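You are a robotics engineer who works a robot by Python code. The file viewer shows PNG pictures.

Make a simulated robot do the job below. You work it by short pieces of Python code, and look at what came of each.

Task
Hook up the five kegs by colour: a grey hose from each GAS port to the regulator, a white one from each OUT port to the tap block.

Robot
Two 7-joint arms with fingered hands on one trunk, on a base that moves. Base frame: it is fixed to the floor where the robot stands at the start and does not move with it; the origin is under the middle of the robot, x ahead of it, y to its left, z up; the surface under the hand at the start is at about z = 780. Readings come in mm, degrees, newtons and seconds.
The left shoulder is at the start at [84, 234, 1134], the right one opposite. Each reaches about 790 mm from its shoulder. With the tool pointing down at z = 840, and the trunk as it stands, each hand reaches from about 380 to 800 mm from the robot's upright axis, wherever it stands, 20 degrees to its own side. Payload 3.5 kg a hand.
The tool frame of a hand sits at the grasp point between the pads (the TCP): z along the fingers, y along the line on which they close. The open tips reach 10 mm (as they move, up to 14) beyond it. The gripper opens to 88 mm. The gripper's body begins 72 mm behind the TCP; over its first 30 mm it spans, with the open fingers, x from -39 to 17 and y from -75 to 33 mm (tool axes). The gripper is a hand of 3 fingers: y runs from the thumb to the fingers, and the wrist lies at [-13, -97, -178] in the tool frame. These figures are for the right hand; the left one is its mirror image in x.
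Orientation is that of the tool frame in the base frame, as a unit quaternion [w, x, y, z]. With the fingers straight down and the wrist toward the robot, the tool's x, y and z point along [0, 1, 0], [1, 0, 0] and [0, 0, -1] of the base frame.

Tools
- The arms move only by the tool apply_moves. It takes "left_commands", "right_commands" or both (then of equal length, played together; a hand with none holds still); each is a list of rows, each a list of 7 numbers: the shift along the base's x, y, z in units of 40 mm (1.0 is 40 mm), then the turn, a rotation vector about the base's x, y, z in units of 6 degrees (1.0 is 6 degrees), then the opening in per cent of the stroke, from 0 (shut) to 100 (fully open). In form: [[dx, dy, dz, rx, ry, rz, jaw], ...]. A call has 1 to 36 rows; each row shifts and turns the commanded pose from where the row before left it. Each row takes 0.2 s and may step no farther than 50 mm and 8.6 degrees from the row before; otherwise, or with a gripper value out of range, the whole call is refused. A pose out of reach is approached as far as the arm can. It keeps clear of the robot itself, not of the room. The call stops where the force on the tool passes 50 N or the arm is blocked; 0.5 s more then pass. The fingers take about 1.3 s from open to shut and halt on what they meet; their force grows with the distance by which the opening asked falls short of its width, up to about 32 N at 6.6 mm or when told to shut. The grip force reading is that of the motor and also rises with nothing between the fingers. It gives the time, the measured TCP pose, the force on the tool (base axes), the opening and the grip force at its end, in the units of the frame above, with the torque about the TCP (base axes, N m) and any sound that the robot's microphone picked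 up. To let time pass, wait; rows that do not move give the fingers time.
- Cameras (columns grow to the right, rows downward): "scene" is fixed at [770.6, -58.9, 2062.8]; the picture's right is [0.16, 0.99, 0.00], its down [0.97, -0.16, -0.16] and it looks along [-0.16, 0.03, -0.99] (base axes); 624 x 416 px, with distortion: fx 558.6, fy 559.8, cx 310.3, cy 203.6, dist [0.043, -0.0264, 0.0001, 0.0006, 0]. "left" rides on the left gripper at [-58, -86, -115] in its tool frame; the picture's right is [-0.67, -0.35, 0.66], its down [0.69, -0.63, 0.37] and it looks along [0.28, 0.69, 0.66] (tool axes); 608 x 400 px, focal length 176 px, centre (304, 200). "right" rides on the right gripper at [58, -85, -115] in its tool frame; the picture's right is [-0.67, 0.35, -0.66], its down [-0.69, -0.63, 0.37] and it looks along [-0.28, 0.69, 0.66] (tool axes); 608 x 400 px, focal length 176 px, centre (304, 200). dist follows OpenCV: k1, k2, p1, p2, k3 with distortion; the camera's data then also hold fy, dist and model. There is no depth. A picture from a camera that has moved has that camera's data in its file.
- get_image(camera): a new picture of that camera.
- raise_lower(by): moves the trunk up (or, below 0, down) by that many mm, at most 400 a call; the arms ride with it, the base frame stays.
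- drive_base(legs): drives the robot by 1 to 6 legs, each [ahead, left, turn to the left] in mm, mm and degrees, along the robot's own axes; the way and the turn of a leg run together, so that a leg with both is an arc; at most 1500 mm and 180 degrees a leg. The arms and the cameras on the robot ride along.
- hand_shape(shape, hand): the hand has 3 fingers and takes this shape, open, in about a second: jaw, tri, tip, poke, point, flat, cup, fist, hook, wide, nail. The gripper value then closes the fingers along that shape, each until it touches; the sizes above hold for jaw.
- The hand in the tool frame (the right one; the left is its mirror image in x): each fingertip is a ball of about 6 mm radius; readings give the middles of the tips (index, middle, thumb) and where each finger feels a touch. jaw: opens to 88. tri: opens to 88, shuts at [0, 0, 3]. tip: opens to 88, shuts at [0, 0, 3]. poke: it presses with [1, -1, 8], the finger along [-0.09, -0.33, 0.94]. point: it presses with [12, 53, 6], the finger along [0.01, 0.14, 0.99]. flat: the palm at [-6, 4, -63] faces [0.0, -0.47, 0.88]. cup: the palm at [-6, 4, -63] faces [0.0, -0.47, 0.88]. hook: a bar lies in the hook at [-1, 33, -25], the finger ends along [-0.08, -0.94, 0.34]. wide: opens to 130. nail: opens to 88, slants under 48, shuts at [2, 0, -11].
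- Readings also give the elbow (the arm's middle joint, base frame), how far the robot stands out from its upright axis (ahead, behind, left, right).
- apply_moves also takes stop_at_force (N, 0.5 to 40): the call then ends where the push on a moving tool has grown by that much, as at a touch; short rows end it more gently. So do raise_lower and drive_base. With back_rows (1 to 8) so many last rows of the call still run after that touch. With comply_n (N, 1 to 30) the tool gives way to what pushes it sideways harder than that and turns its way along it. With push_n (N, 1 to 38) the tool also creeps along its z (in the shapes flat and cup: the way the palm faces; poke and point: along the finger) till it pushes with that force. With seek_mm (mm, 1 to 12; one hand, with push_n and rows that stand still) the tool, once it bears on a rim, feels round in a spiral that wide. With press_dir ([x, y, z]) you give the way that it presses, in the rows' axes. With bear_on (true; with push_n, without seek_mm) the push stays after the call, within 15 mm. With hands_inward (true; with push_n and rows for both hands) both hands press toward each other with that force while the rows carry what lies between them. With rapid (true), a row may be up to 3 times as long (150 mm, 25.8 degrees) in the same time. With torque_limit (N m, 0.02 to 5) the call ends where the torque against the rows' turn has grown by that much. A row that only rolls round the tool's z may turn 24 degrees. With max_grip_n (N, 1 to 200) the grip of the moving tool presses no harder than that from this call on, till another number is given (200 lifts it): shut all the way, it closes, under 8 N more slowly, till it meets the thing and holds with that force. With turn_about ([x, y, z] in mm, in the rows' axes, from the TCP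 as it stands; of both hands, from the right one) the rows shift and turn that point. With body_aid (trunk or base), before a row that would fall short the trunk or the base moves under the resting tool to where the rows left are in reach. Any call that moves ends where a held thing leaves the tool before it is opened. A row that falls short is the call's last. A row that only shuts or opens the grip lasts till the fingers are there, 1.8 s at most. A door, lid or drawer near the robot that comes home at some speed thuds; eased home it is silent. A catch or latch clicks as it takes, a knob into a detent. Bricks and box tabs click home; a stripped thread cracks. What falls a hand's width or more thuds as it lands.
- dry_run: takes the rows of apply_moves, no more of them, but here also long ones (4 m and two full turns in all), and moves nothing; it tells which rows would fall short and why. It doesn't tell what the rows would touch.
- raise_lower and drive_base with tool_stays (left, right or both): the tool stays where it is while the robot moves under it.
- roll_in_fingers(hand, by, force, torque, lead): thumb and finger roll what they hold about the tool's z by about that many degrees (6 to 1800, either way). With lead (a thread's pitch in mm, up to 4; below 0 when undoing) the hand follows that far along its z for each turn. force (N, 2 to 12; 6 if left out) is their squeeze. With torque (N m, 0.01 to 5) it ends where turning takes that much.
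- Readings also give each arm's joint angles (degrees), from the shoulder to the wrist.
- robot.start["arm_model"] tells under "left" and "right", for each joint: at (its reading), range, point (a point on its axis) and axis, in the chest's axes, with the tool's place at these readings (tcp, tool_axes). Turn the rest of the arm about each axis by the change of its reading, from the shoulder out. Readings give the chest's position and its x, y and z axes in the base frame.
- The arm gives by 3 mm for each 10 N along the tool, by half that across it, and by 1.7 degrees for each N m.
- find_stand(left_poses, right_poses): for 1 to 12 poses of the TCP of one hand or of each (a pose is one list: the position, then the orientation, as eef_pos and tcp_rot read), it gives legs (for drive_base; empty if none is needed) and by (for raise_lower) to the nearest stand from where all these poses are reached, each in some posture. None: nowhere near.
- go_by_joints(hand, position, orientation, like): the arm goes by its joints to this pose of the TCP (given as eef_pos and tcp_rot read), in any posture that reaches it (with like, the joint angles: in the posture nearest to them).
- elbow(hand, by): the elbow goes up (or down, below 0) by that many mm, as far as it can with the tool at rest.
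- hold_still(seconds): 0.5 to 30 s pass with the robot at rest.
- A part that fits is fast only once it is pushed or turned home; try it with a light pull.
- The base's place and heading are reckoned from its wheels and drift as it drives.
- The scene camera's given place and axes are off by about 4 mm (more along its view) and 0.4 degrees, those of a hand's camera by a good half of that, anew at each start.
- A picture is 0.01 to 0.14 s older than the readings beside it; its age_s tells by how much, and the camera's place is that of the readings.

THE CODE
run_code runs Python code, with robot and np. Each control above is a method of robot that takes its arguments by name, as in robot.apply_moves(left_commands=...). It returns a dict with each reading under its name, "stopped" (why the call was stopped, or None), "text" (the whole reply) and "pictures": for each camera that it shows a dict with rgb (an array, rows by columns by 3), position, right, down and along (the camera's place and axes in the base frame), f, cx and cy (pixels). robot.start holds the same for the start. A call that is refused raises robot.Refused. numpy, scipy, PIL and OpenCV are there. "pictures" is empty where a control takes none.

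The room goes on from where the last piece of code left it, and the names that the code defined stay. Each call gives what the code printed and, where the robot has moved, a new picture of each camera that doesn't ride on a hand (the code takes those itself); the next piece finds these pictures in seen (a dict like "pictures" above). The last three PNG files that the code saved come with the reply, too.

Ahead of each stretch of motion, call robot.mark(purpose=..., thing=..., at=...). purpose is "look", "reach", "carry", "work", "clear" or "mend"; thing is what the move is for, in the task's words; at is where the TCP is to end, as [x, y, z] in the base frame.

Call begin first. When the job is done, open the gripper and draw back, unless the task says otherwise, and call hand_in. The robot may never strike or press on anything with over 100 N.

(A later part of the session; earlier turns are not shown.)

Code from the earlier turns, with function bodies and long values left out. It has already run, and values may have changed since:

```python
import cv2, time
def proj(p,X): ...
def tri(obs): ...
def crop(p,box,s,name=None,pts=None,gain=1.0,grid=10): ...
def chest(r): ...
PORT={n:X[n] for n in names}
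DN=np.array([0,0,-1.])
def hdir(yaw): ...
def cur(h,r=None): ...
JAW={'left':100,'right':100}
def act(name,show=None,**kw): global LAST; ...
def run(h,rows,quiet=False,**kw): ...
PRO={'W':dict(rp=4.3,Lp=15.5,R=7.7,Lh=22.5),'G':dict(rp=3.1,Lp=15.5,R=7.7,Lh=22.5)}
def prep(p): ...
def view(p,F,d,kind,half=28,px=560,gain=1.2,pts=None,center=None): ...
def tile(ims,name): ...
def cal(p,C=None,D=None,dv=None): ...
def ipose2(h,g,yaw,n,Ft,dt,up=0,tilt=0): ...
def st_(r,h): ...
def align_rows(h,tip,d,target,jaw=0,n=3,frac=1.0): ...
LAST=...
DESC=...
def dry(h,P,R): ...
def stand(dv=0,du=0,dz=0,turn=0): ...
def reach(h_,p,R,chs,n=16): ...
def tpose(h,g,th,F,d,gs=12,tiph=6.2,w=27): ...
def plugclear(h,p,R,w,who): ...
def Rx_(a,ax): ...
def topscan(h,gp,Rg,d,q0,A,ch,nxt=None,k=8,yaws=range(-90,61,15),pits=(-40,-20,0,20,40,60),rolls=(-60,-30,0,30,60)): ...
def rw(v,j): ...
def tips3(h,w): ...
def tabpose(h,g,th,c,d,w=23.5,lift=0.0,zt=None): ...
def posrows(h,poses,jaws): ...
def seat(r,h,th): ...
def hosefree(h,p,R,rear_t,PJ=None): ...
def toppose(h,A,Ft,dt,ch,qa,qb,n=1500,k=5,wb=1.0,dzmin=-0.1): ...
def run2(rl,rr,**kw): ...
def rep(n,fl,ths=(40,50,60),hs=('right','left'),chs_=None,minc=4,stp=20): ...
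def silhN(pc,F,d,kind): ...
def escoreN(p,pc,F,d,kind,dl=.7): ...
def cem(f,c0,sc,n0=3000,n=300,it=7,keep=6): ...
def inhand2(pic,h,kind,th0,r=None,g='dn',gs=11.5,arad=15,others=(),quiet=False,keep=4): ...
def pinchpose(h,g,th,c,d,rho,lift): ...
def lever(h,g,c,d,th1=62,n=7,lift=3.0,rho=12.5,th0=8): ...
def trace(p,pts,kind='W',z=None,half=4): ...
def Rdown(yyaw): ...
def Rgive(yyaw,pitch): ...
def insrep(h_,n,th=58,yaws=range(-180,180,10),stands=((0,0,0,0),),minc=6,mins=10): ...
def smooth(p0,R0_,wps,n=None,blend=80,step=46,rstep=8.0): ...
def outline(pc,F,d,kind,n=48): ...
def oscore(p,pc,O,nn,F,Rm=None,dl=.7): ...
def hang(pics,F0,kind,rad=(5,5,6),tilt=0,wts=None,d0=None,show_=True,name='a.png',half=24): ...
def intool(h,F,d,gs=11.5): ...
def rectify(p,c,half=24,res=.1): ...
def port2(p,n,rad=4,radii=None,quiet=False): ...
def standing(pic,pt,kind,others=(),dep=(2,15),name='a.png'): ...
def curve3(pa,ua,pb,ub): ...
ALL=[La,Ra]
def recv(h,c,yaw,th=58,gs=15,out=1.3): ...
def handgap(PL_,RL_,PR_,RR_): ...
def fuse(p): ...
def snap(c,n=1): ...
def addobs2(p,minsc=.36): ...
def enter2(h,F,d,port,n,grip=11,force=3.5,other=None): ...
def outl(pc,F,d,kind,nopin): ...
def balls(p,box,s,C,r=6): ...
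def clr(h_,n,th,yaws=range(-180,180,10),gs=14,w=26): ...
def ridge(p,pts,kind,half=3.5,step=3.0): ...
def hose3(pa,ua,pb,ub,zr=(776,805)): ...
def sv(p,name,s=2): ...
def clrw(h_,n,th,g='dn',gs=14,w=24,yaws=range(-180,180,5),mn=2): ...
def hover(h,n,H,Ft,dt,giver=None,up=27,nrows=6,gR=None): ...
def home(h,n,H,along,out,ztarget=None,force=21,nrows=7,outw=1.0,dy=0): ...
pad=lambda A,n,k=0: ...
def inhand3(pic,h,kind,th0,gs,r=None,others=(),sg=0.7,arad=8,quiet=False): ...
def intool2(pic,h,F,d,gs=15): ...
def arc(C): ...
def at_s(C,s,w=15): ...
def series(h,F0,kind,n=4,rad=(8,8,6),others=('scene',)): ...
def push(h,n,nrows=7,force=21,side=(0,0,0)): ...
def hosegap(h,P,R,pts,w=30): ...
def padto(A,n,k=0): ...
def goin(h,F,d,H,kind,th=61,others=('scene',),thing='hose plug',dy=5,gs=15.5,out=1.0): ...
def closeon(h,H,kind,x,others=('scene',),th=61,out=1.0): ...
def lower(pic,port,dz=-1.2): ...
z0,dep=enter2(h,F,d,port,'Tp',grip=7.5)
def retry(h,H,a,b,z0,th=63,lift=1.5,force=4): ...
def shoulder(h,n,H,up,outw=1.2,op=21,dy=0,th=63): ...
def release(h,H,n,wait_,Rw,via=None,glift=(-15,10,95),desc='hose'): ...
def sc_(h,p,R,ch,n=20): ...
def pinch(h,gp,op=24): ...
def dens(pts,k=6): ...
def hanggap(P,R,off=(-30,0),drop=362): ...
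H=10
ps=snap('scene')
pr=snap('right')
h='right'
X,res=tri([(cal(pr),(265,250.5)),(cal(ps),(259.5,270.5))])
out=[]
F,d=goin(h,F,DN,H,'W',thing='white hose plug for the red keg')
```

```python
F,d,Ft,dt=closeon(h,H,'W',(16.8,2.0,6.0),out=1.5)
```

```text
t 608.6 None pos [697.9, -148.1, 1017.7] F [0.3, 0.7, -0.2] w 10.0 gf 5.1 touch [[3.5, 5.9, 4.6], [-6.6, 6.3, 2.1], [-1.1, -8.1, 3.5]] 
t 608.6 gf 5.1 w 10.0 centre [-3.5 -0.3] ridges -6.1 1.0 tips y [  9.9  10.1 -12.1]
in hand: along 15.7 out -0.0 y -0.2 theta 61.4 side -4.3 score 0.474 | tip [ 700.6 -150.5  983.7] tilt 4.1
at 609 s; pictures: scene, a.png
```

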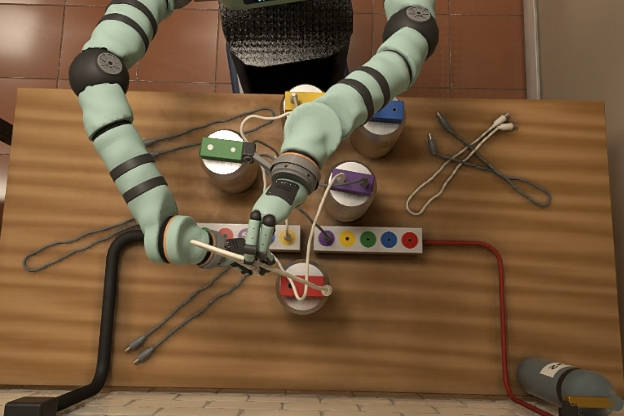

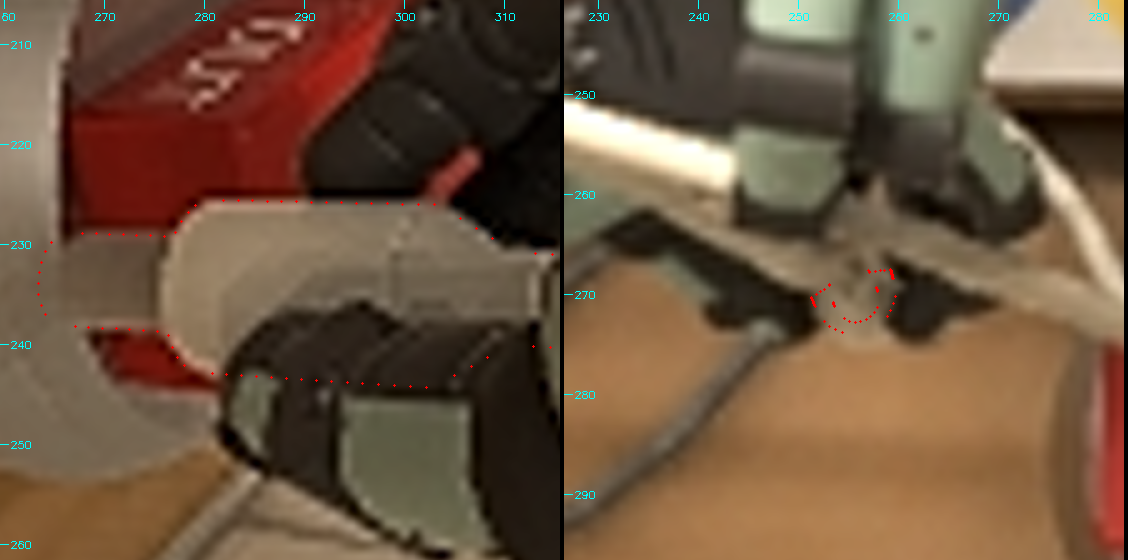

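```python
Ffree=np.array([701.1,-142.7,998.3]); gv=np.r_[(PORT['rO']-Ffree)[:2]-4*hdir(H)[:2],-26]; print(gv)
p1,R1=ipose2(h,'dn',H,'rO',Ft,dt,up=27); print(sc_(h,p1,R1,chest(LAST)),sc_(h,p1-[0,0,20],R1,chest(LAST)),sc_('left',cur('left')[0]+gv,cur('left')[1],chest(LAST)))
r=hover(h,'rO',H,Ft,dt,giver=gv,nrows=11); seat(r,h,62)
pr=snap('right',3); ps=snap('scene'); F,d,Ft,dt=inhand3(pr,h,'W',62,15.7); port=port2(pr,'rO'); print((F+15.5*d-port).round(1))
tile([view(pr,F,d,'W',pts=port[None],half=36),view(ps,F,d,'W',half=40)],'a.png'); sv(pr,'b.png')
```

```text
[ 33.8  51.5 -26. ]
30/j4=33 30/j4=37 30/j4=45
t 612.1 None pos [738.0, -91.6, 1018.6] F [-0.8, 0.1, 0.9] w 9.0 gf 4.5 touch [[2.8, 5.9, 3.5], [-8.1, 5.9, 3.1], [-1.0, -8.1, 2.6]] 
t 612.1 gf 4.5 w 9.0 centre [-3.6 -0.3] ridges -6.1 1.0 tips y [  9.9   9.5 -12.1]
in hand: along 16.0 out 0.1 y -0.9 theta 64.3 side -0.3 score 0.288 | tip [741.6 -89.7 985. ] tilt 4.6
port rO off [-0.6 -0.2] radii [5.4] score 0.57
[ 3.4  1.  11.1]
at 613 s; pictures: scene, a.png, b.png
```

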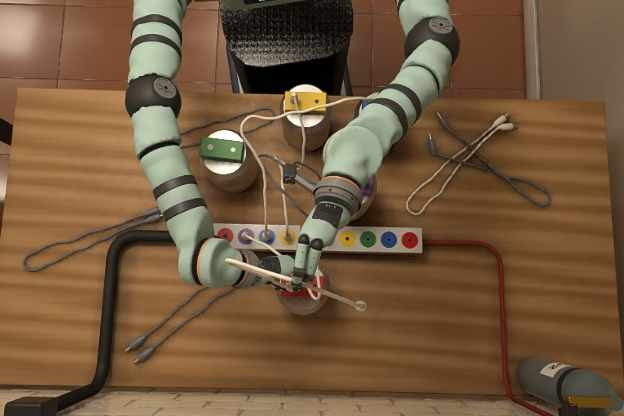

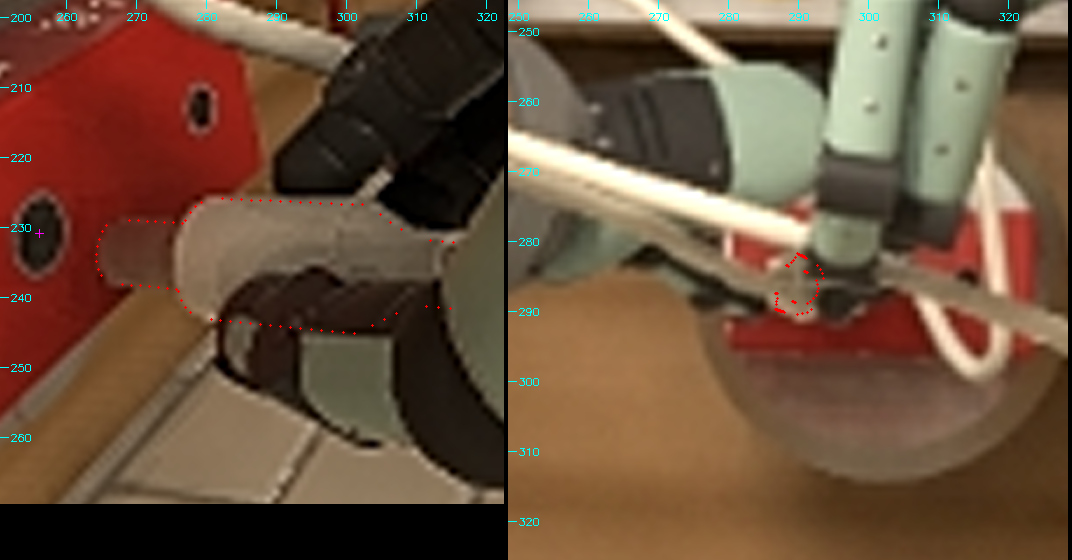

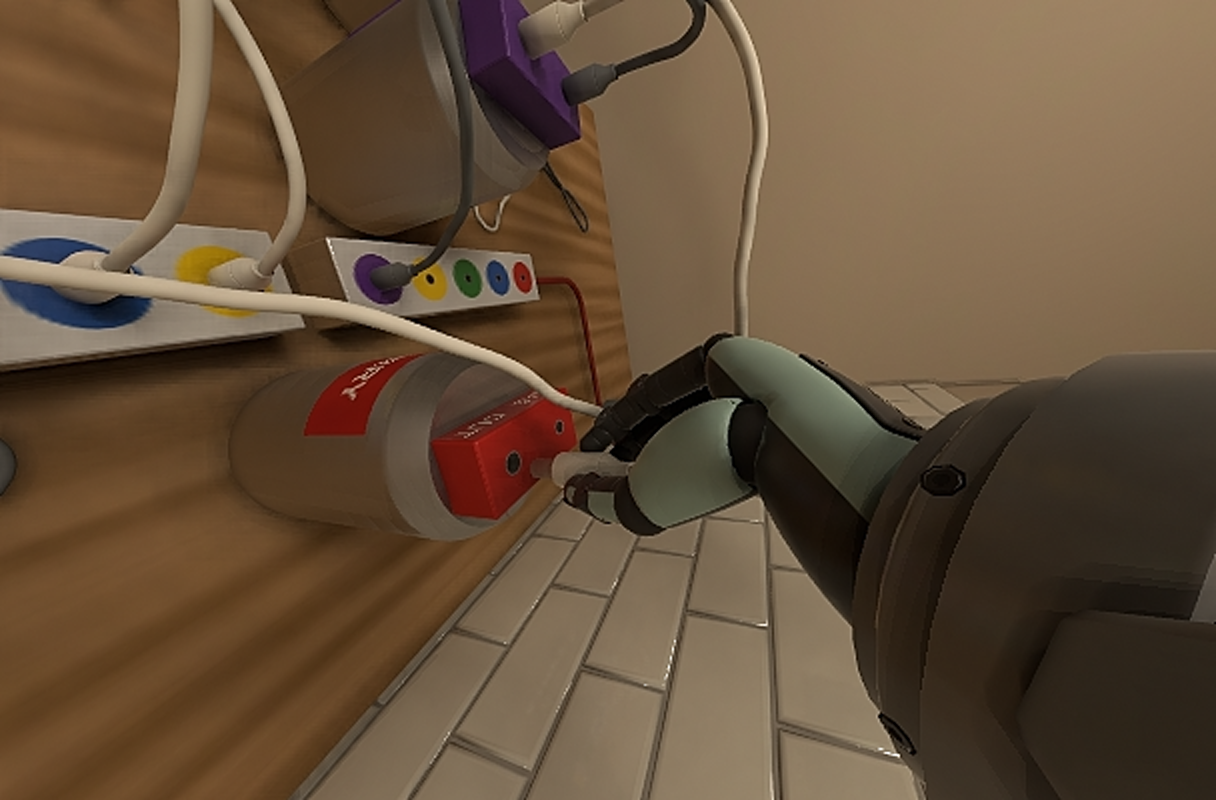

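```python
def align(h,F,d,port,n,up=4.0,grip=7.5):
    tip=F+15.5*d; rows=align_rows(h,tip,d,port+[0,0,up],n=3); p0,R0_=cur(h)
    robot.mark(purpose='work',thing='push the plug into '+DESC[n],at=[float(v) for v in p0+port-tip-[0,0,15]])
    want=p0+np.sum(rows,0)[:3]*40; r=run(h,rows,quiet=True,max_grip_n=grip); print('aligned, off',(cur(h)[0]-want).round(1)); return want[2]-up
def ringfit(p,c0,r0,rad=3,hide=None,disc=None):
    """hole's rim, leaving out the part behind the pin"""
    pc=cal(p); lab=prep(p).astype(np.float32); a=np.arange(64)*np.pi/32; u=np.c_[np.cos(a),np.sin(a),0*a]; v=np.array(pc['position'])-c0; v[2]=0; v/=np.linalg.norm(v); rs=[(r0,u[u@v>0.05])]+([(disc,u[u@v>-0.75])] if disc else [])
    rm=lambda q:cv2.remap(lab,q[...,0].astype(np.float32),q[...,1].astype(np.float32),cv2.INTER_LINEAR,borderMode=cv2.BORDER_REPLICATE)
    def f(X,dl):
        C=c0+np.c_[X[:,:2],0*X[:,0]]; s=0
        for r_,uu in rs:
            A_,B_=[proj(pc,(C[:,None]+(r_+o)*uu).reshape(-1,3)).reshape(len(X),-1,2) for o in (-dl*1.1,dl*1.1)]; g=np.linalg.norm(rm(A_)-rm(B_),axis=2); s=s+(g/(g+15)).mean(1)
        return -s/len(rs)+.002*(X**2).sum(1)
    s,x=cem(f,np.zeros(2),np.array([rad,rad])*.5,n0=800,n=120,keep=2); return c0+[x[0],x[1],0],-s
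def peek(h,Ft,dt,port,n,r0,disc=None):
    p=snap(h,4); c,s=ringfit(p,port,r0,disc=disc); tip=p['tp']+p['tR']@(Ft+15.5*dt); pc=cal(p); print('port moved',(c-port).round(1),'score %.2f'%s,'tip-port',(tip-c).round(1))
    a=np.arange(16)*np.pi/8; u=np.c_[np.cos(a),np.sin(a),0*a]; x0=int(proj(pc,c[None])[0,0]); y0=int(proj(pc,c[None])[0,1]); rp=PRO['W' if n[0]=='T' or n[1]=='O' else 'G']['rp']
    crop(p,(x0-18,y0-14,x0+22,y0+14) if h=='right' else (x0-22,y0-14,x0+18,y0+14),22,'a.png',gain=2.2,grid=5,pts=proj(pc,np.r_[c+r0*u,tip+rp*u[::2]])); return tip-c
port=lower(pr,port,-0.9); z0=align(h,F,d,port,'rO',up=4.5); off=peek(h,Ft,dt,port,'rO',5.2)
```

```text
aligned, off [0.6 1.4 0.3]
port moved [-0.7  0.4  0. ] score 0.61 tip-port [0.4 0.8 4.4]
Traceback (most recent call last):
  File "code293", line 19, in <module>
    port=lower(pr,port,-0.9); z0=align(h,F,d,port,'rO',up=4.5); off=peek(h,Ft,dt,port,'rO',5.2)
                                                                    ~~~~^^^^^^^^^^^^^^^^^^^^^^^
  File "code293", line 17, in peek
    a=np.arange(16)*np.pi/8; u=np.c_[np.cos(a),np.sin(a),0*a]; x0=int(proj(pc,c[None])[0,0]); y0=int(proj(pc,c[None])[0,1]); rp=PRO['W' if n[0]=='T' or n[1]=='O' else 'G']['rp']
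                                                                      ~~~~~~~~~~~~~~~~^^^^^
IndexError: too many indices for array: array is 1-dimensional, but 2 were indexed
at 615 s; pictures: scene
```

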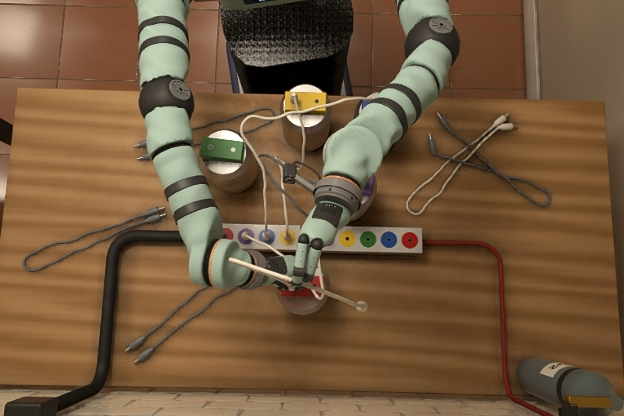

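```python
def peek(h,Ft,dt,port,n,r0,disc=None):
    p=snap(h,4); c,s=ringfit(p,port,r0,disc=disc); tip=p['tp']+p['tR']@(Ft+15.5*dt); pc=cal(p); print('port moved',(c-port).round(1),'score %.2f'%s,'tip-port',(tip-c).round(1))
    a=np.arange(16)*np.pi/8; u=np.c_[np.cos(a),np.sin(a),0*a]; x0,y0=np.ravel(proj(pc,c)).astype(int); rp=PRO['W' if n[0]=='T' or n[1]=='O' else 'G']['rp']
    crop(p,(x0-14,y0-14,x0+26,y0+14) if h=='right' else (x0-26,y0-14,x0+14,y0+14),22,'a.png',gain=2.2,grid=5,pts=proj(pc,np.r_[c+r0*u,tip+rp*u[::2]])); return tip-c
off=peek(h,Ft,dt,port,'rO',5.2)
```

```text
port moved [-0.7  0.4  0. ] score 0.60 tip-port [0.4 0.8 4.4]
at 615 s; pictures: a.png
```

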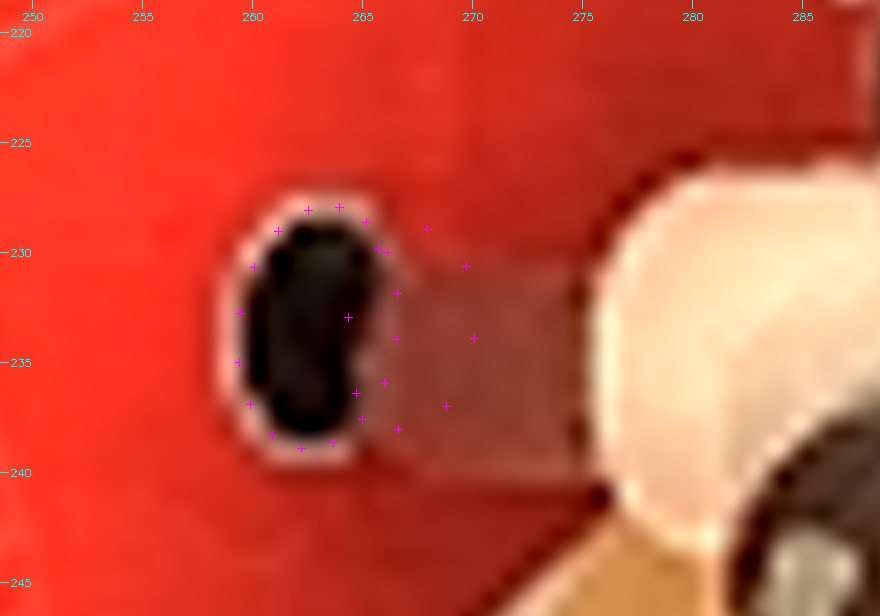

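```python
def peek(h,port,n,r0,gs,th,disc=None,Ft=None,dt=None):
    kind='W' if n[0]=='T' or n[1]=='O' else 'G'; p=snap(h,4); c,s=ringfit(p,port,r0,disc=disc); F,d,Ft,dt=inhand3(p,h,kind,th,gs); tip=F+15.5*d; pc=cal(p); print('port moved',(c-port).round(1),'score %.2f'%s,'tip-port',(tip-c).round(1))
    a=np.arange(16)*np.pi/8; u=np.c_[np.cos(a),np.sin(a),0*a]; x0,y0=np.ravel(proj(pc,c)).astype(int); rp=PRO[kind]['rp']; e1=np.cross(d,[1,0,0]); e1/=np.linalg.norm(e1); e2=np.cross(d,e1); w=u[::2,:1]*e1+u[::2,1:2]*e2
    crop(p,(x0-14,y0-14,x0+36,y0+16) if h=='right' else (x0-36,y0-14,x0+14,y0+16),20,'a.png',gain=2.2,grid=5,pts=proj(pc,np.r_[c+r0*u,tip+rp*w,F+7.7*w,F-22*d+7.7*w]))
    J=np.array([np.ravel(proj(pc,c+v))-np.ravel(proj(pc,c)) for v in ([1,0,0],[0,1,0],[0,0,1])]).T; peek.J=J; print('hole px',np.ravel(proj(pc,c)).round(1),'tip px',np.ravel(proj(pc,tip)).round(1)); return tip-c,F,d
off,F,d=peek(h,port,'rO',5.2,16,64); seat(LAST,h,62)
```

```text
in hand: along 16.2 out -0.4 y -0.7 theta 67.8 side -2.5 score 0.278 | tip [740.3 -89.3 977.3] tilt 4.1
port moved [-0.7  0.4  0. ] score 0.60 tip-port [2.  0.1 4.2]
hole px [263.1 233.4] tip px [267.3 235.2]
t 614.2 gf 6.0 w 9.0 centre [-3.7 -0.3] ridges -6.1 1.0 tips y [  9.9   9.5 -12.1]
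at 615 s; pictures: a.png
```

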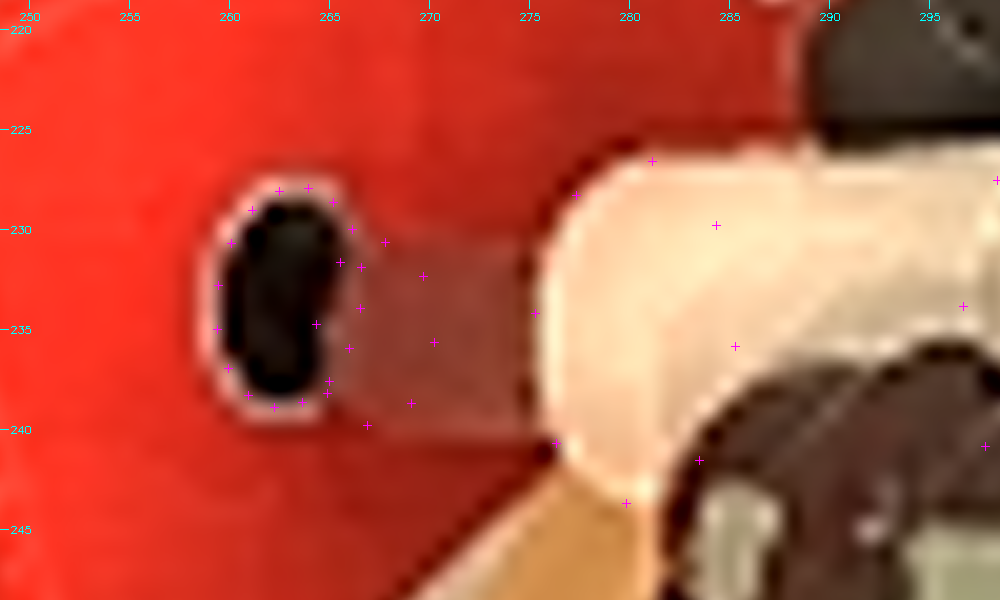

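```python
def feed(h,off,z0,th=63,force=4,n=6):
    r=run(h,[rw([-off[0],-off[1],-0.5],0)]+[rw([0,0,-2.3],0)]*n,quiet=True,stop_at_force=force); st_(r,h); dep=z0-r[h+'_eef_pos'][2]; print('depth %.1f'%dep); seat(r,h,th)
    p=snap(h,2); crop(p,(245,205,335,275) if h=='right' else (273,205,363,275),10,'a.png',gain=2.0,grid=5); return dep,p
dep,pr=feed(h,off,z0)
```

```text
t 616.0 stopped in row 5 (right hand): the force on the tool changed by as much as was asked; the commanded pose now lies on the row's line, as far along as the tool got pos [735.5, -86.3, 1007.9] F [-0.6, -0.5, 1.3] w 7.4 gf 7.2 touch [[2.9, 7.8, 3.9], [-6.9, 7.0, 3.3], [-0.9, -6.9, 3.4]] 
depth -1.1
t 616.0 gf 7.2 w 7.4 centre [-3.4  0.4] ridges -6.5 0.8 tips y [  9.    9.4 -11.3]
at 616 s; pictures: scene, a.png
```

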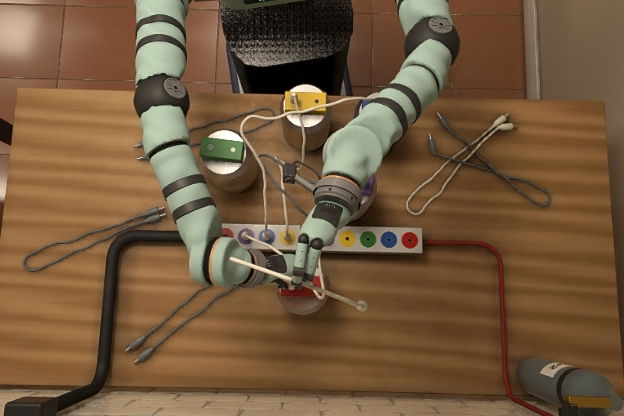

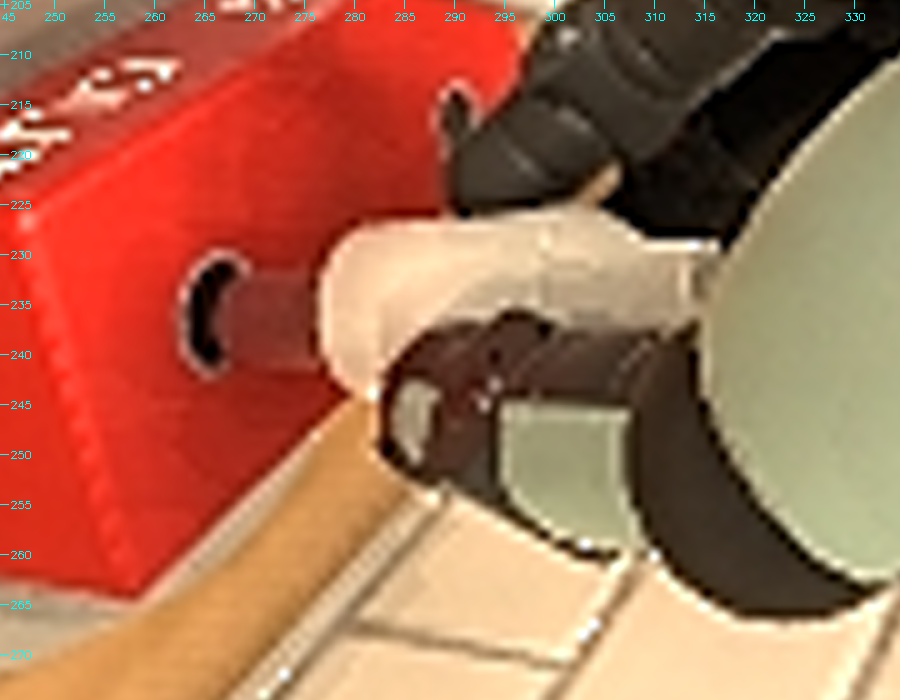

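```python
def atrim(h,port,n,r0,gs,th,disc=None):
    off,F,d=peek(h,port,n,r0,gs,th,disc); J=peek.J; px=J@off; v=np.linalg.solve(J[:,:2],px); print('px',px.round(1),'offset on the surface',v.round(1),'d',d.round(2)); return v,F,d
v,F,d=atrim(h,port,'rO',5.2,16,70)
```

```text
in hand: along 16.1 out 0.1 y -0.3 theta 71.9 side -0.3 score 0.289 | tip [741.5 -86.7 974.1] tilt 7.6
port moved [0.4 0.7 0. ] score 0.57 tip-port [2.2 2.4 1.1]
hole px [266.6 235.7] tip px [269.6 235.9]
px [3.1 0.2] offset on the surface [3.  3.4] d [ 0.1  0.  -1. ]
at 616 s; pictures: a.png
```

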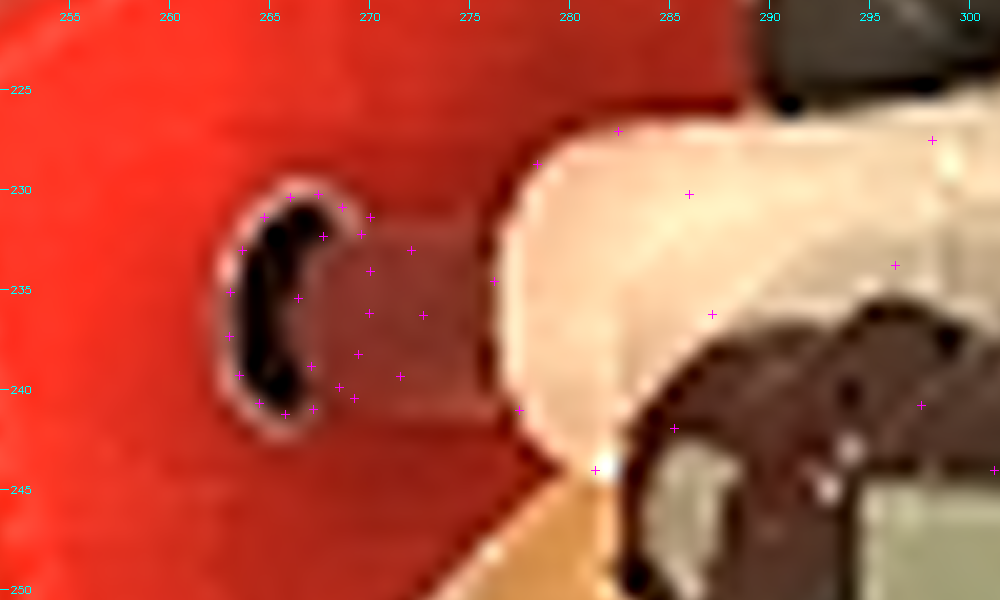

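```python
zc=cur(h)[0][2]; g=9*hdir(H)+[0,0,4]
r=run2([rw(g/3,0)]*3,[rw([0,0,2.5],0),rw([-0.8,-1.4,0],0),rw([-0.7,-1.4,0],0)]); st_(r,h)
pc=cal(ALL[-1]); port=lower(ALL[-1],port+[0.4,0.7,0],1.3); print(port.round(1))
off,F,d=peek(h,port,'rO',5.2,16,69); print('hand up',cur(h)[0][2]-zc)
```

```text
t 617.7 None pos [734.4, -91.4, 1010.5] F [0.3, 0.0, 0.5] w 6.6 gf 7.4 touch [[3.2, 7.0, 4.4], [-6.2, 6.9, 3.4], [-0.6, -6.6, 3.2]] 
[738.3 -90.3 974.3]
in hand: along 16.1 out 0.1 y -0.3 theta 71.3 side -0.8 score 0.285 | tip [740.2 -91.4 976.1] tilt 7.0
port moved [-0.  -1.3  0. ] score 0.56 tip-port [1.9 0.1 1.7]
hole px [267.1 234.3] tip px [269.3 235.9]
hand up 2.6000000000000227
at 618 s; pictures: scene, a.png
```

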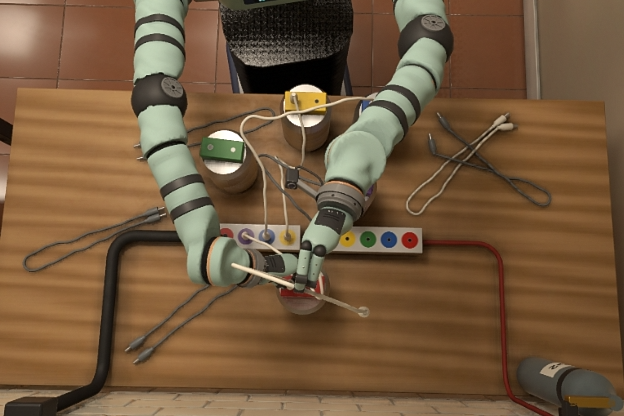

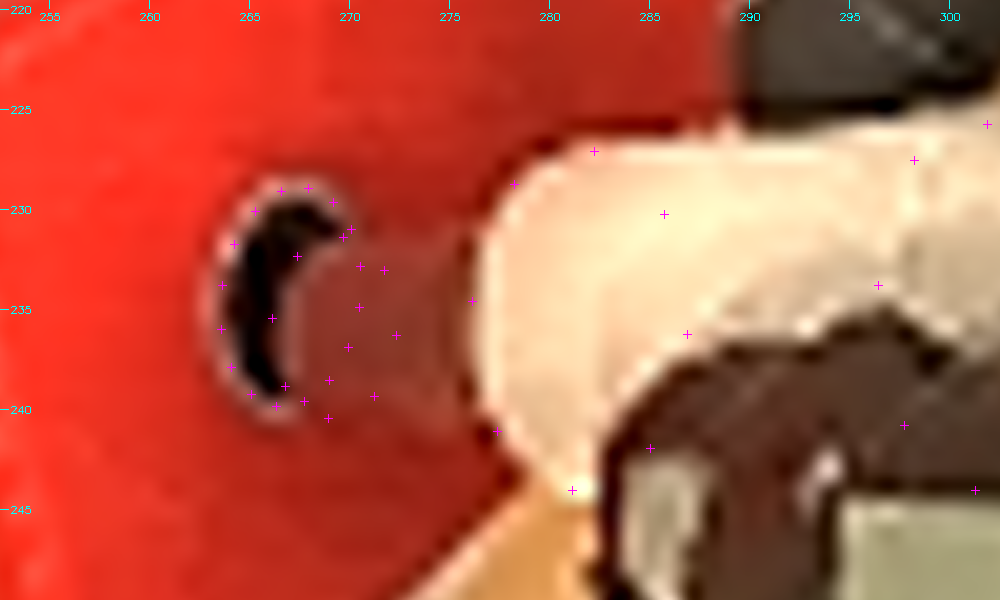

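```python
tip=F+15.5*d; port=tip-off; dh=d*.75+DN*.25; dh/=np.linalg.norm(dh)
z0=align(h,tip-15.5*dh,dh,port,'rO',up=2.2); off,F,d=peek(h,port,'rO',5.2,16,71)
```

```text
aligned, off [-3.7 -0.4 -1.8]
in hand: along 16.2 out 0.6 y -0.1 theta 71.5 side -1.3 score 0.318 | tip [737.3 -91.5 975.7] tilt 3.9
port moved [-1.6 -0.7  0. ] score 0.57 tip-port [0.6 0.8 1.3]
hole px [267.8 236.3] tip px [269.6 236.3]
at 621 s; pictures: scene, a.png
```

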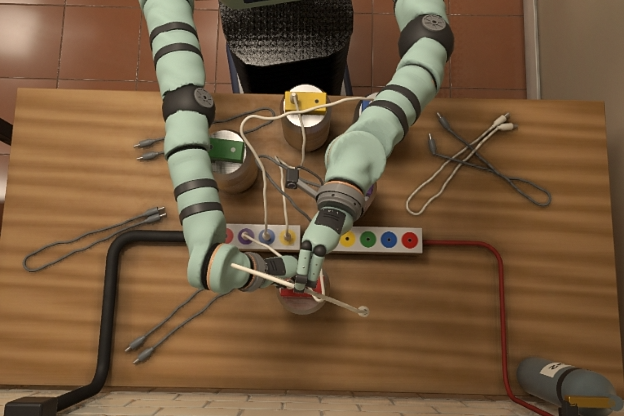

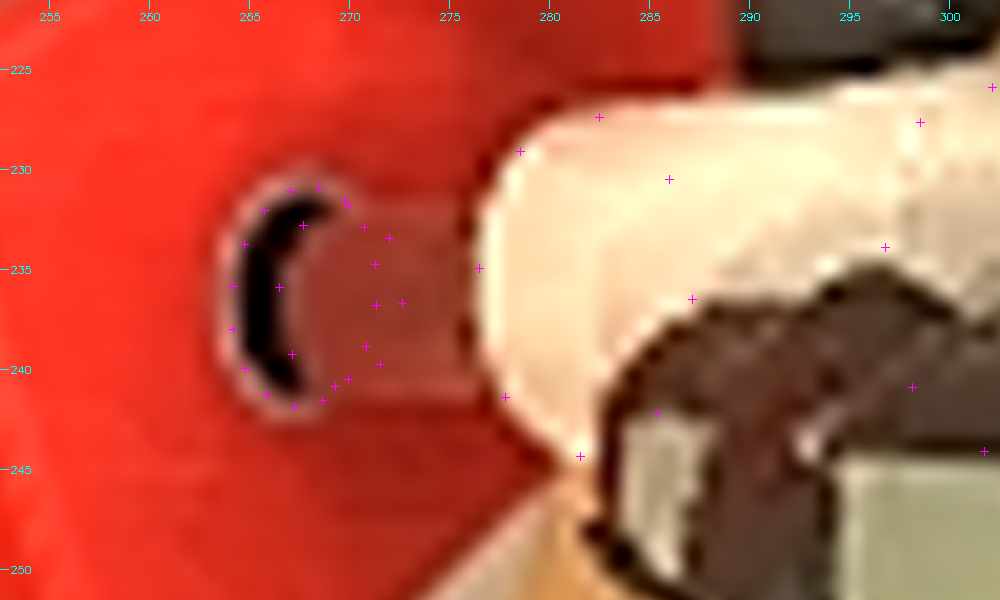

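```python
z0=cur(h)[0][2]-1.8; dep,pr=feed(h,np.array([0.4,0.5,0]),z0,th=68,force=4.5,n=5)
```

```text
t 623.9 stopped in row 6 (right hand): the force on the tool changed by as much as was asked; the commanded pose now lies on the row's line, as far along as the tool got pos [733.2, -90.1, 1003.6] F [0.6, -1.0, 0.5] w 6.4 gf 7.8 touch [[3.8, 7.4, 4.4], [-6.2, 6.3, 2.7], [-1.2, -7.9, 3.4]] 
depth 4.1
t 623.9 gf 7.8 w 6.4 centre [-2.2  0.5] ridges -5.9 2.0 tips y [  9.9   9.4 -10.6]
at 624 s; pictures: scene, a.png
```

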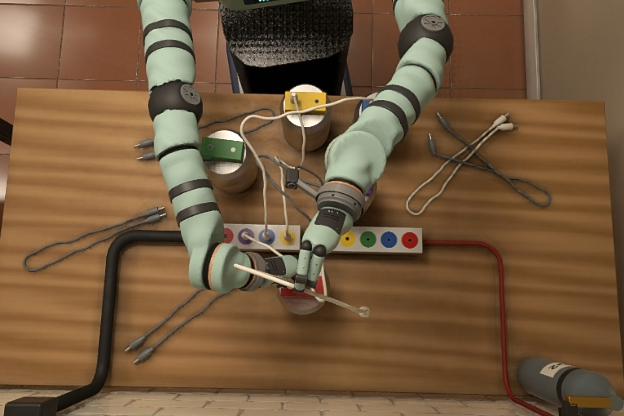

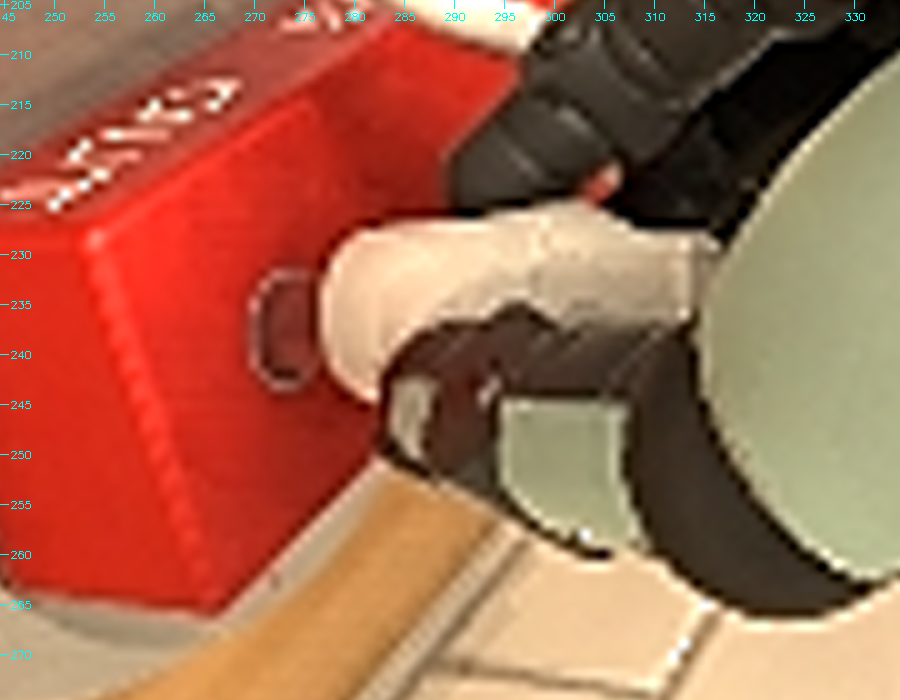

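```python
def slideup(h,n,H,up,outw,op=22,dy=0,others=('scene',),depth=6):
    kind='W' if n[0]=='T' or n[1]=='O' else 'G'; p0,R0_=cur(h); v=np.array([0,0,up])+outw*hdir(H)+dy*R0_[:,1]
    robot.mark(purpose='work',thing='push the plug home into '+DESC[n],at=[float(x) for x in p0+v-[0,0,11]])
    r=run(h,[rw([0,0,0],op),rw(v/2,op),rw(v/2,op)],quiet=True); st_(r,h)
    p=snap(h,3); crop(p,(245,205,335,275) if h=='right' else (273,205,363,275),10,'b.png',gain=2.0,grid=5); return p
def closesh(h,n,H,adj=(0,0,0),op=22,th=63):
    v=adj[0]*hdir(H)+adj[1]*cur(h)[1][:,1]+[0,0,adj[2]]
    r=run(h,([rw(v,op)] if np.linalg.norm(v)>0 else [])+[rw([0,0,0],0)],quiet=True,max_grip_n=18)
    if r[h+'_grip_force']<11.5: r=act('hold_still',seconds=0.5)
    st_(r,h); s_=seat(r,h,th); print('TCP over port %.1f'%(r[h+'_eef_pos'][2]-PORT[n][2])); T=np.array(r[h+'_fingertips'])
    p=snap(h,2); crop(p,(245,205,335,275) if h=='right' else (273,205,363,275),10,'b.png',gain=2.0,grid=5)
    return bool(s_ is not None and T[0,1]-T[2,1]>17 and T[1,1]-T[2,1]>14 and -5.6<s_[0]<1.2)
pr=slideup(h,'rO',H,10.5,2.0)
```

```text
t 626.4 None pos [733.4, -90.3, 1013.9] F [0.6, -0.9, -0.2] w 20.6 gf 0.0 touch None
at 627 s; pictures: scene, b.png
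```

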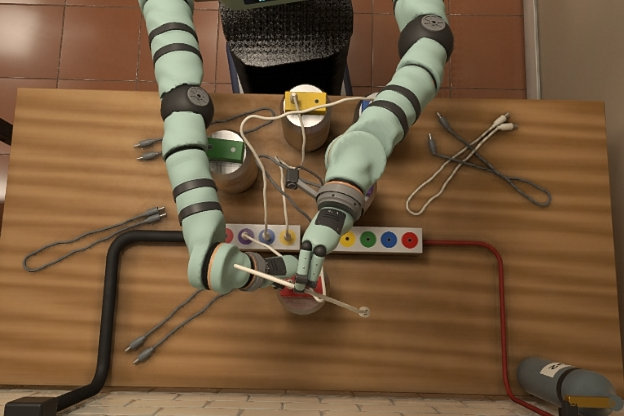

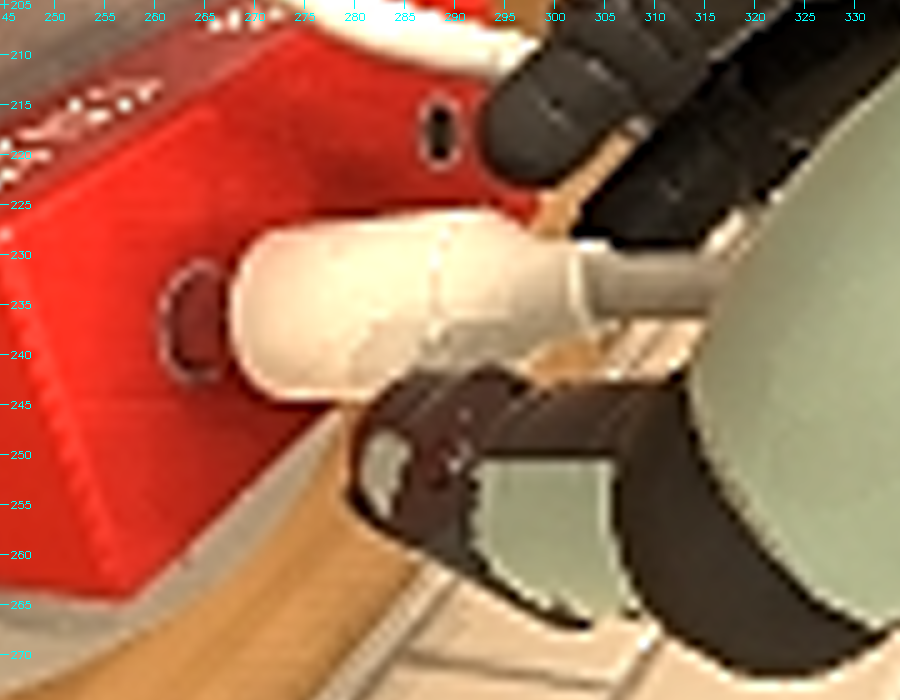

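```python
import inspect
ok=closesh('right','rO',H,adj=(0.6,0,0),th=68); print(ok)
```

```text
t 627.5 None pos [733.6, -90.2, 1013.7] F [0.1, 0.2, 1.0] w 20.6 gf 0.1 touch None 
touch [None, None, None] tips [[3.0, 15.8], [-10.4, 16.2], [-0.7, -17.5]]
TCP over port 39.8
False
at 628 s; pictures: scene, b.png
```

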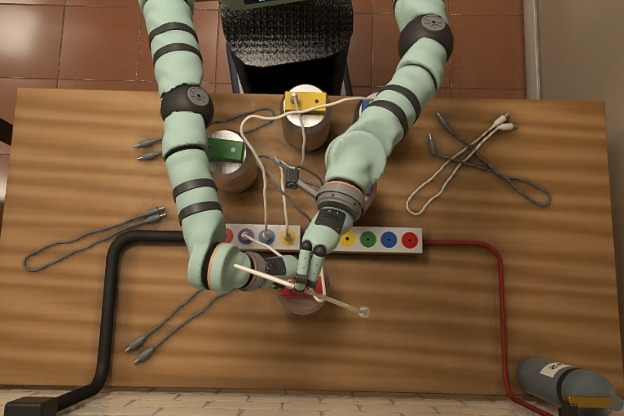

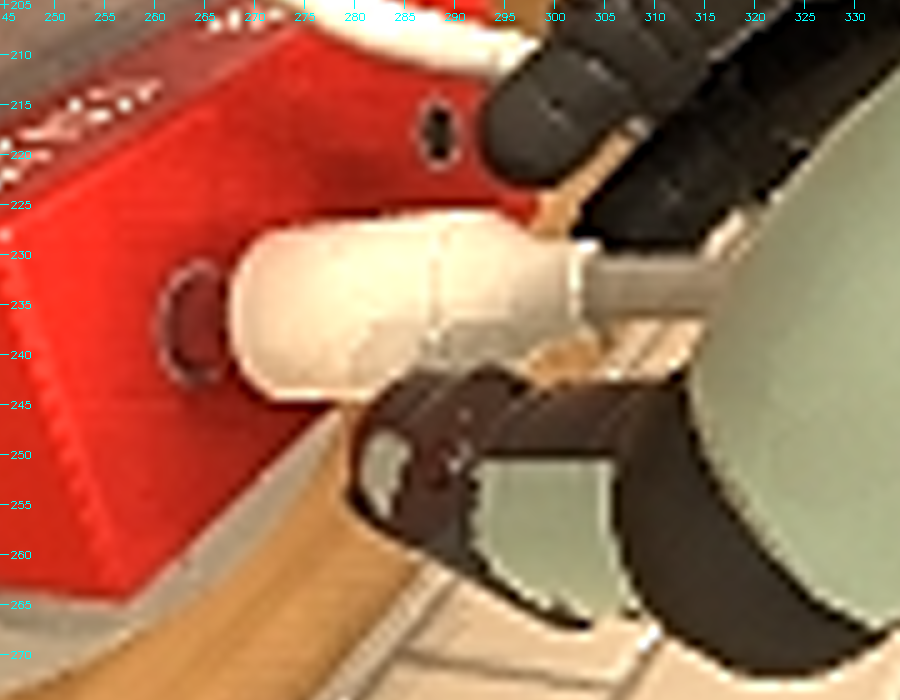

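```python
p=snap('left',2); sv(p,'a.png')
p2=snap('right',2); sv(p2,'c.png')
print(JAW)
```

```text
{'left': 0, 'right': 0}
at 628 s; pictures: a.png, c.png
```

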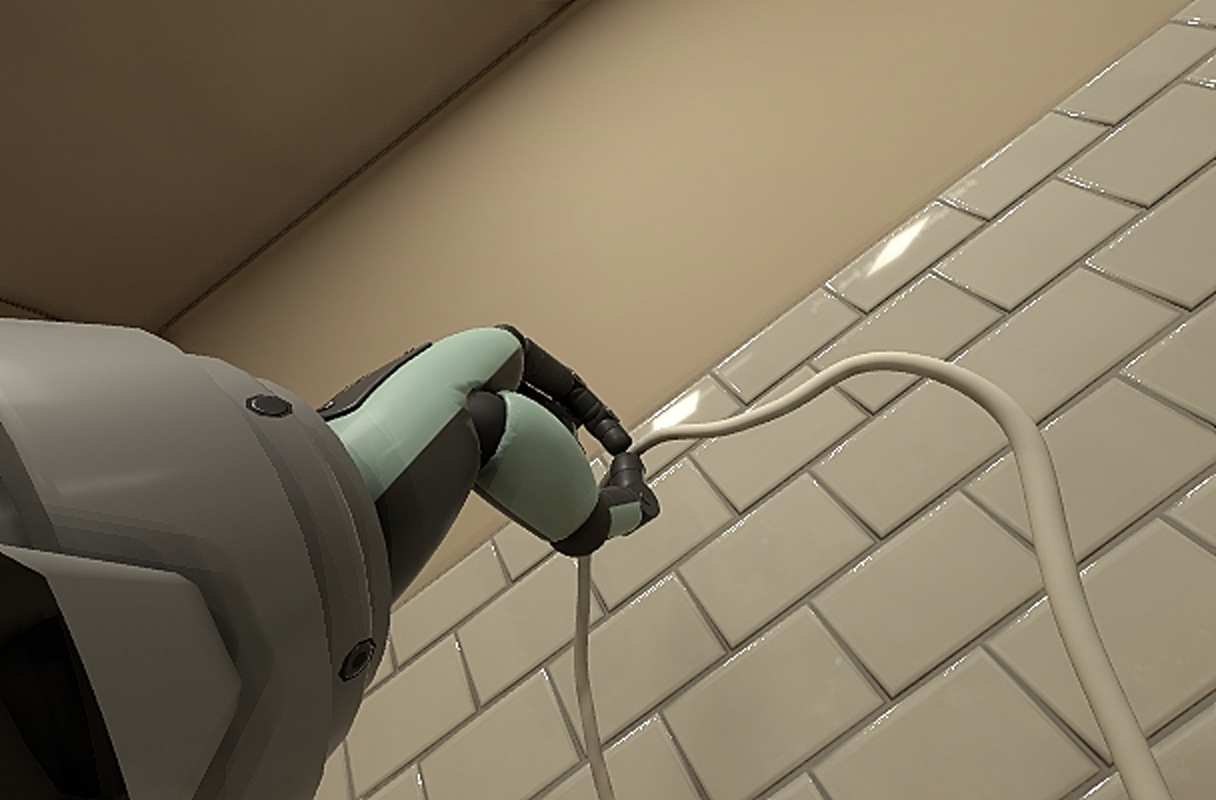

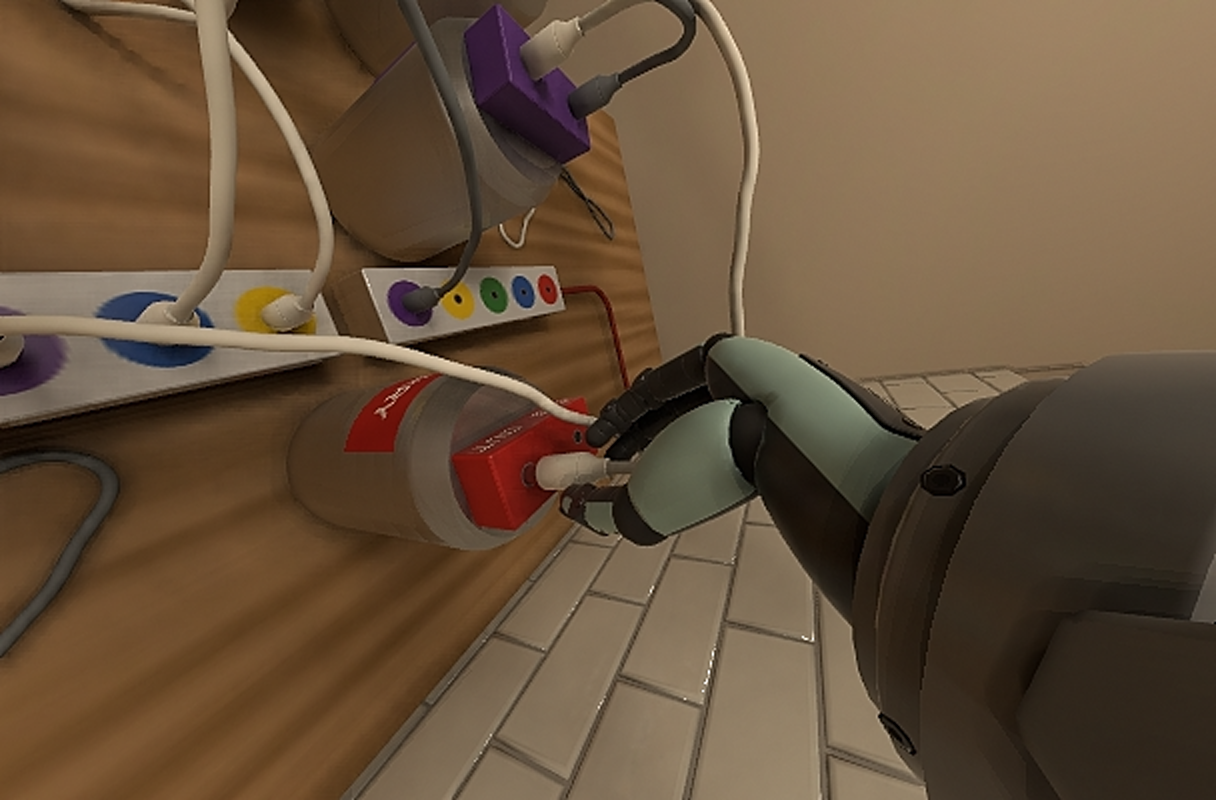

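```python
r=run('right',[rw([0,0,0],0)],quiet=True,max_grip_n=18); st_(r,'right'); print(r['text'][:300])
if r['right_grip_force']<11.5: r=act('hold_still',seconds=0.5); st_(r,'right')
s_=seat(r,'right',68); print('TCP over port %.1f'%(r['right_eef_pos'][2]-PORT['rO'][2]))
p=snap('right',2); crop(p,(245,205,335,275),10,'b.png',gain=2.0,grid=5)
```

```text
t 628.6 None pos [733.6, -90.1, 1013.8] F [-0.4, 0.2, 1.1] w 9.9 gf 7.1 touch [None, [-4.7, 1.7, 4.3], [-0.2, -9.1, 4.4]] 
t: 628.6
left_eef_pos: [762.0, -71.3, 1350.2]
left_tcp_rot: [0.509, 0.69, 0.412, 0.308]
left_force: [0.1, -0.8, -0.8]
left_mean force: [0.32, 0.07, -0.38]
left_ft_torque: [0.0, 0.01, -0.02]
left_grip_width: 0.1
left_grip_force: 12.5
left_shape: nail
left_fingertips: [[-2.7, 4.4, -9.4], [6.5, -2.2, -
t 629.1 None pos [733.3, -90.2, 1014.1] F [0.2, 0.8, 1.2] w 8.5 gf 12.3 touch [[3.6, 7.0, 4.9], [-5.7, 2.3, 3.1], [0.0, -6.3, 4.1]] 
t 629.1 gf 12.3 w 8.5 centre [0.8 0.2] ridges -6.5 0.9 tips y [10.   5.4 -9.4]
TCP over port 40.2
at 629 s; pictures: scene, b.png
```

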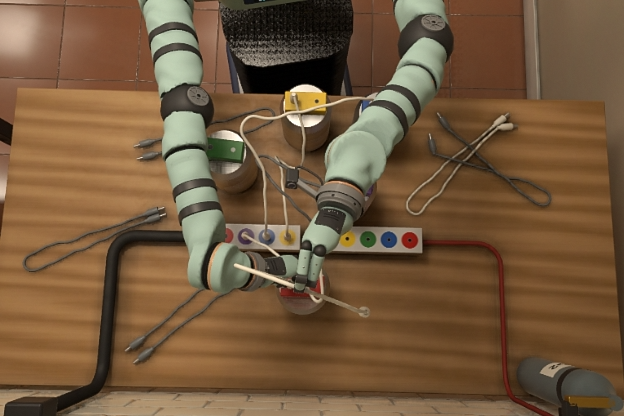

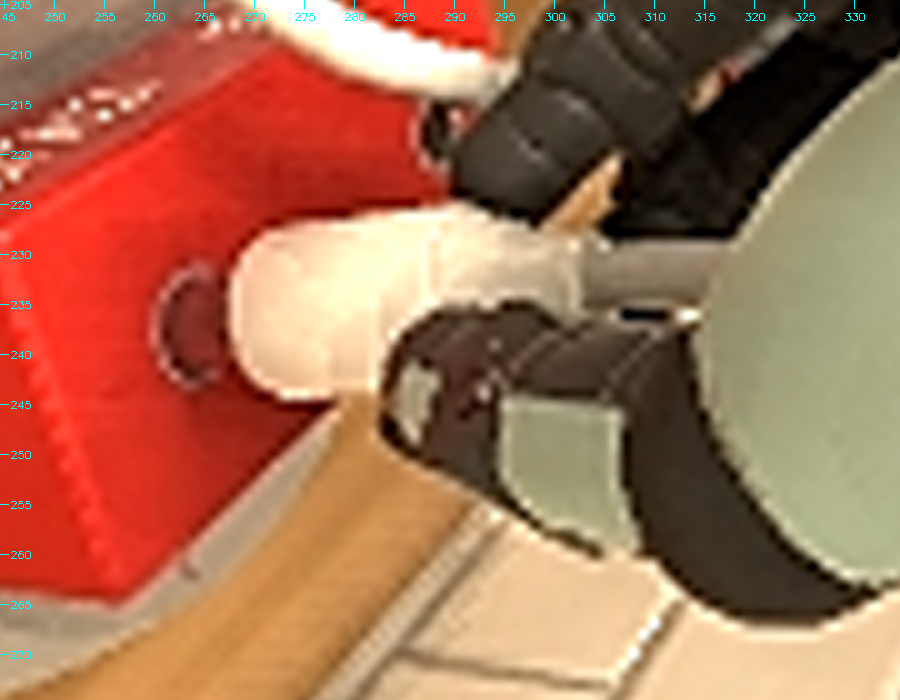

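```python
r=push('right','rO',7,side=1.0*hdir(H)); seat(r,'right',68)
p=snap('right',2); crop(p,(245,205,335,275),10,'b.png',gain=2.0,grid=5)
```

```text
t 631.3 stopped in row 7 (right hand): the force on the tool changed by as much as was asked; the commanded pose now lies on the row's line, as far along as the tool got pos [734.9, -90.6, 1009.0] F [1.6, -0.3, 5.2] w 4.7 gf 17.7 touch [[5.0, 5.4, 3.7], [-7.9, 2.8, 4.7], [-1.3, -4.7, 3.4]] 
went 5.1 TCP over port 35.1
t 631.3 gf 17.7 w 4.7 centre [-1.5  1.3] ridges -8.4 2.3 tips y [ 8.5  4.4 -9. ]
at 632 s; pictures: scene, b.png
```

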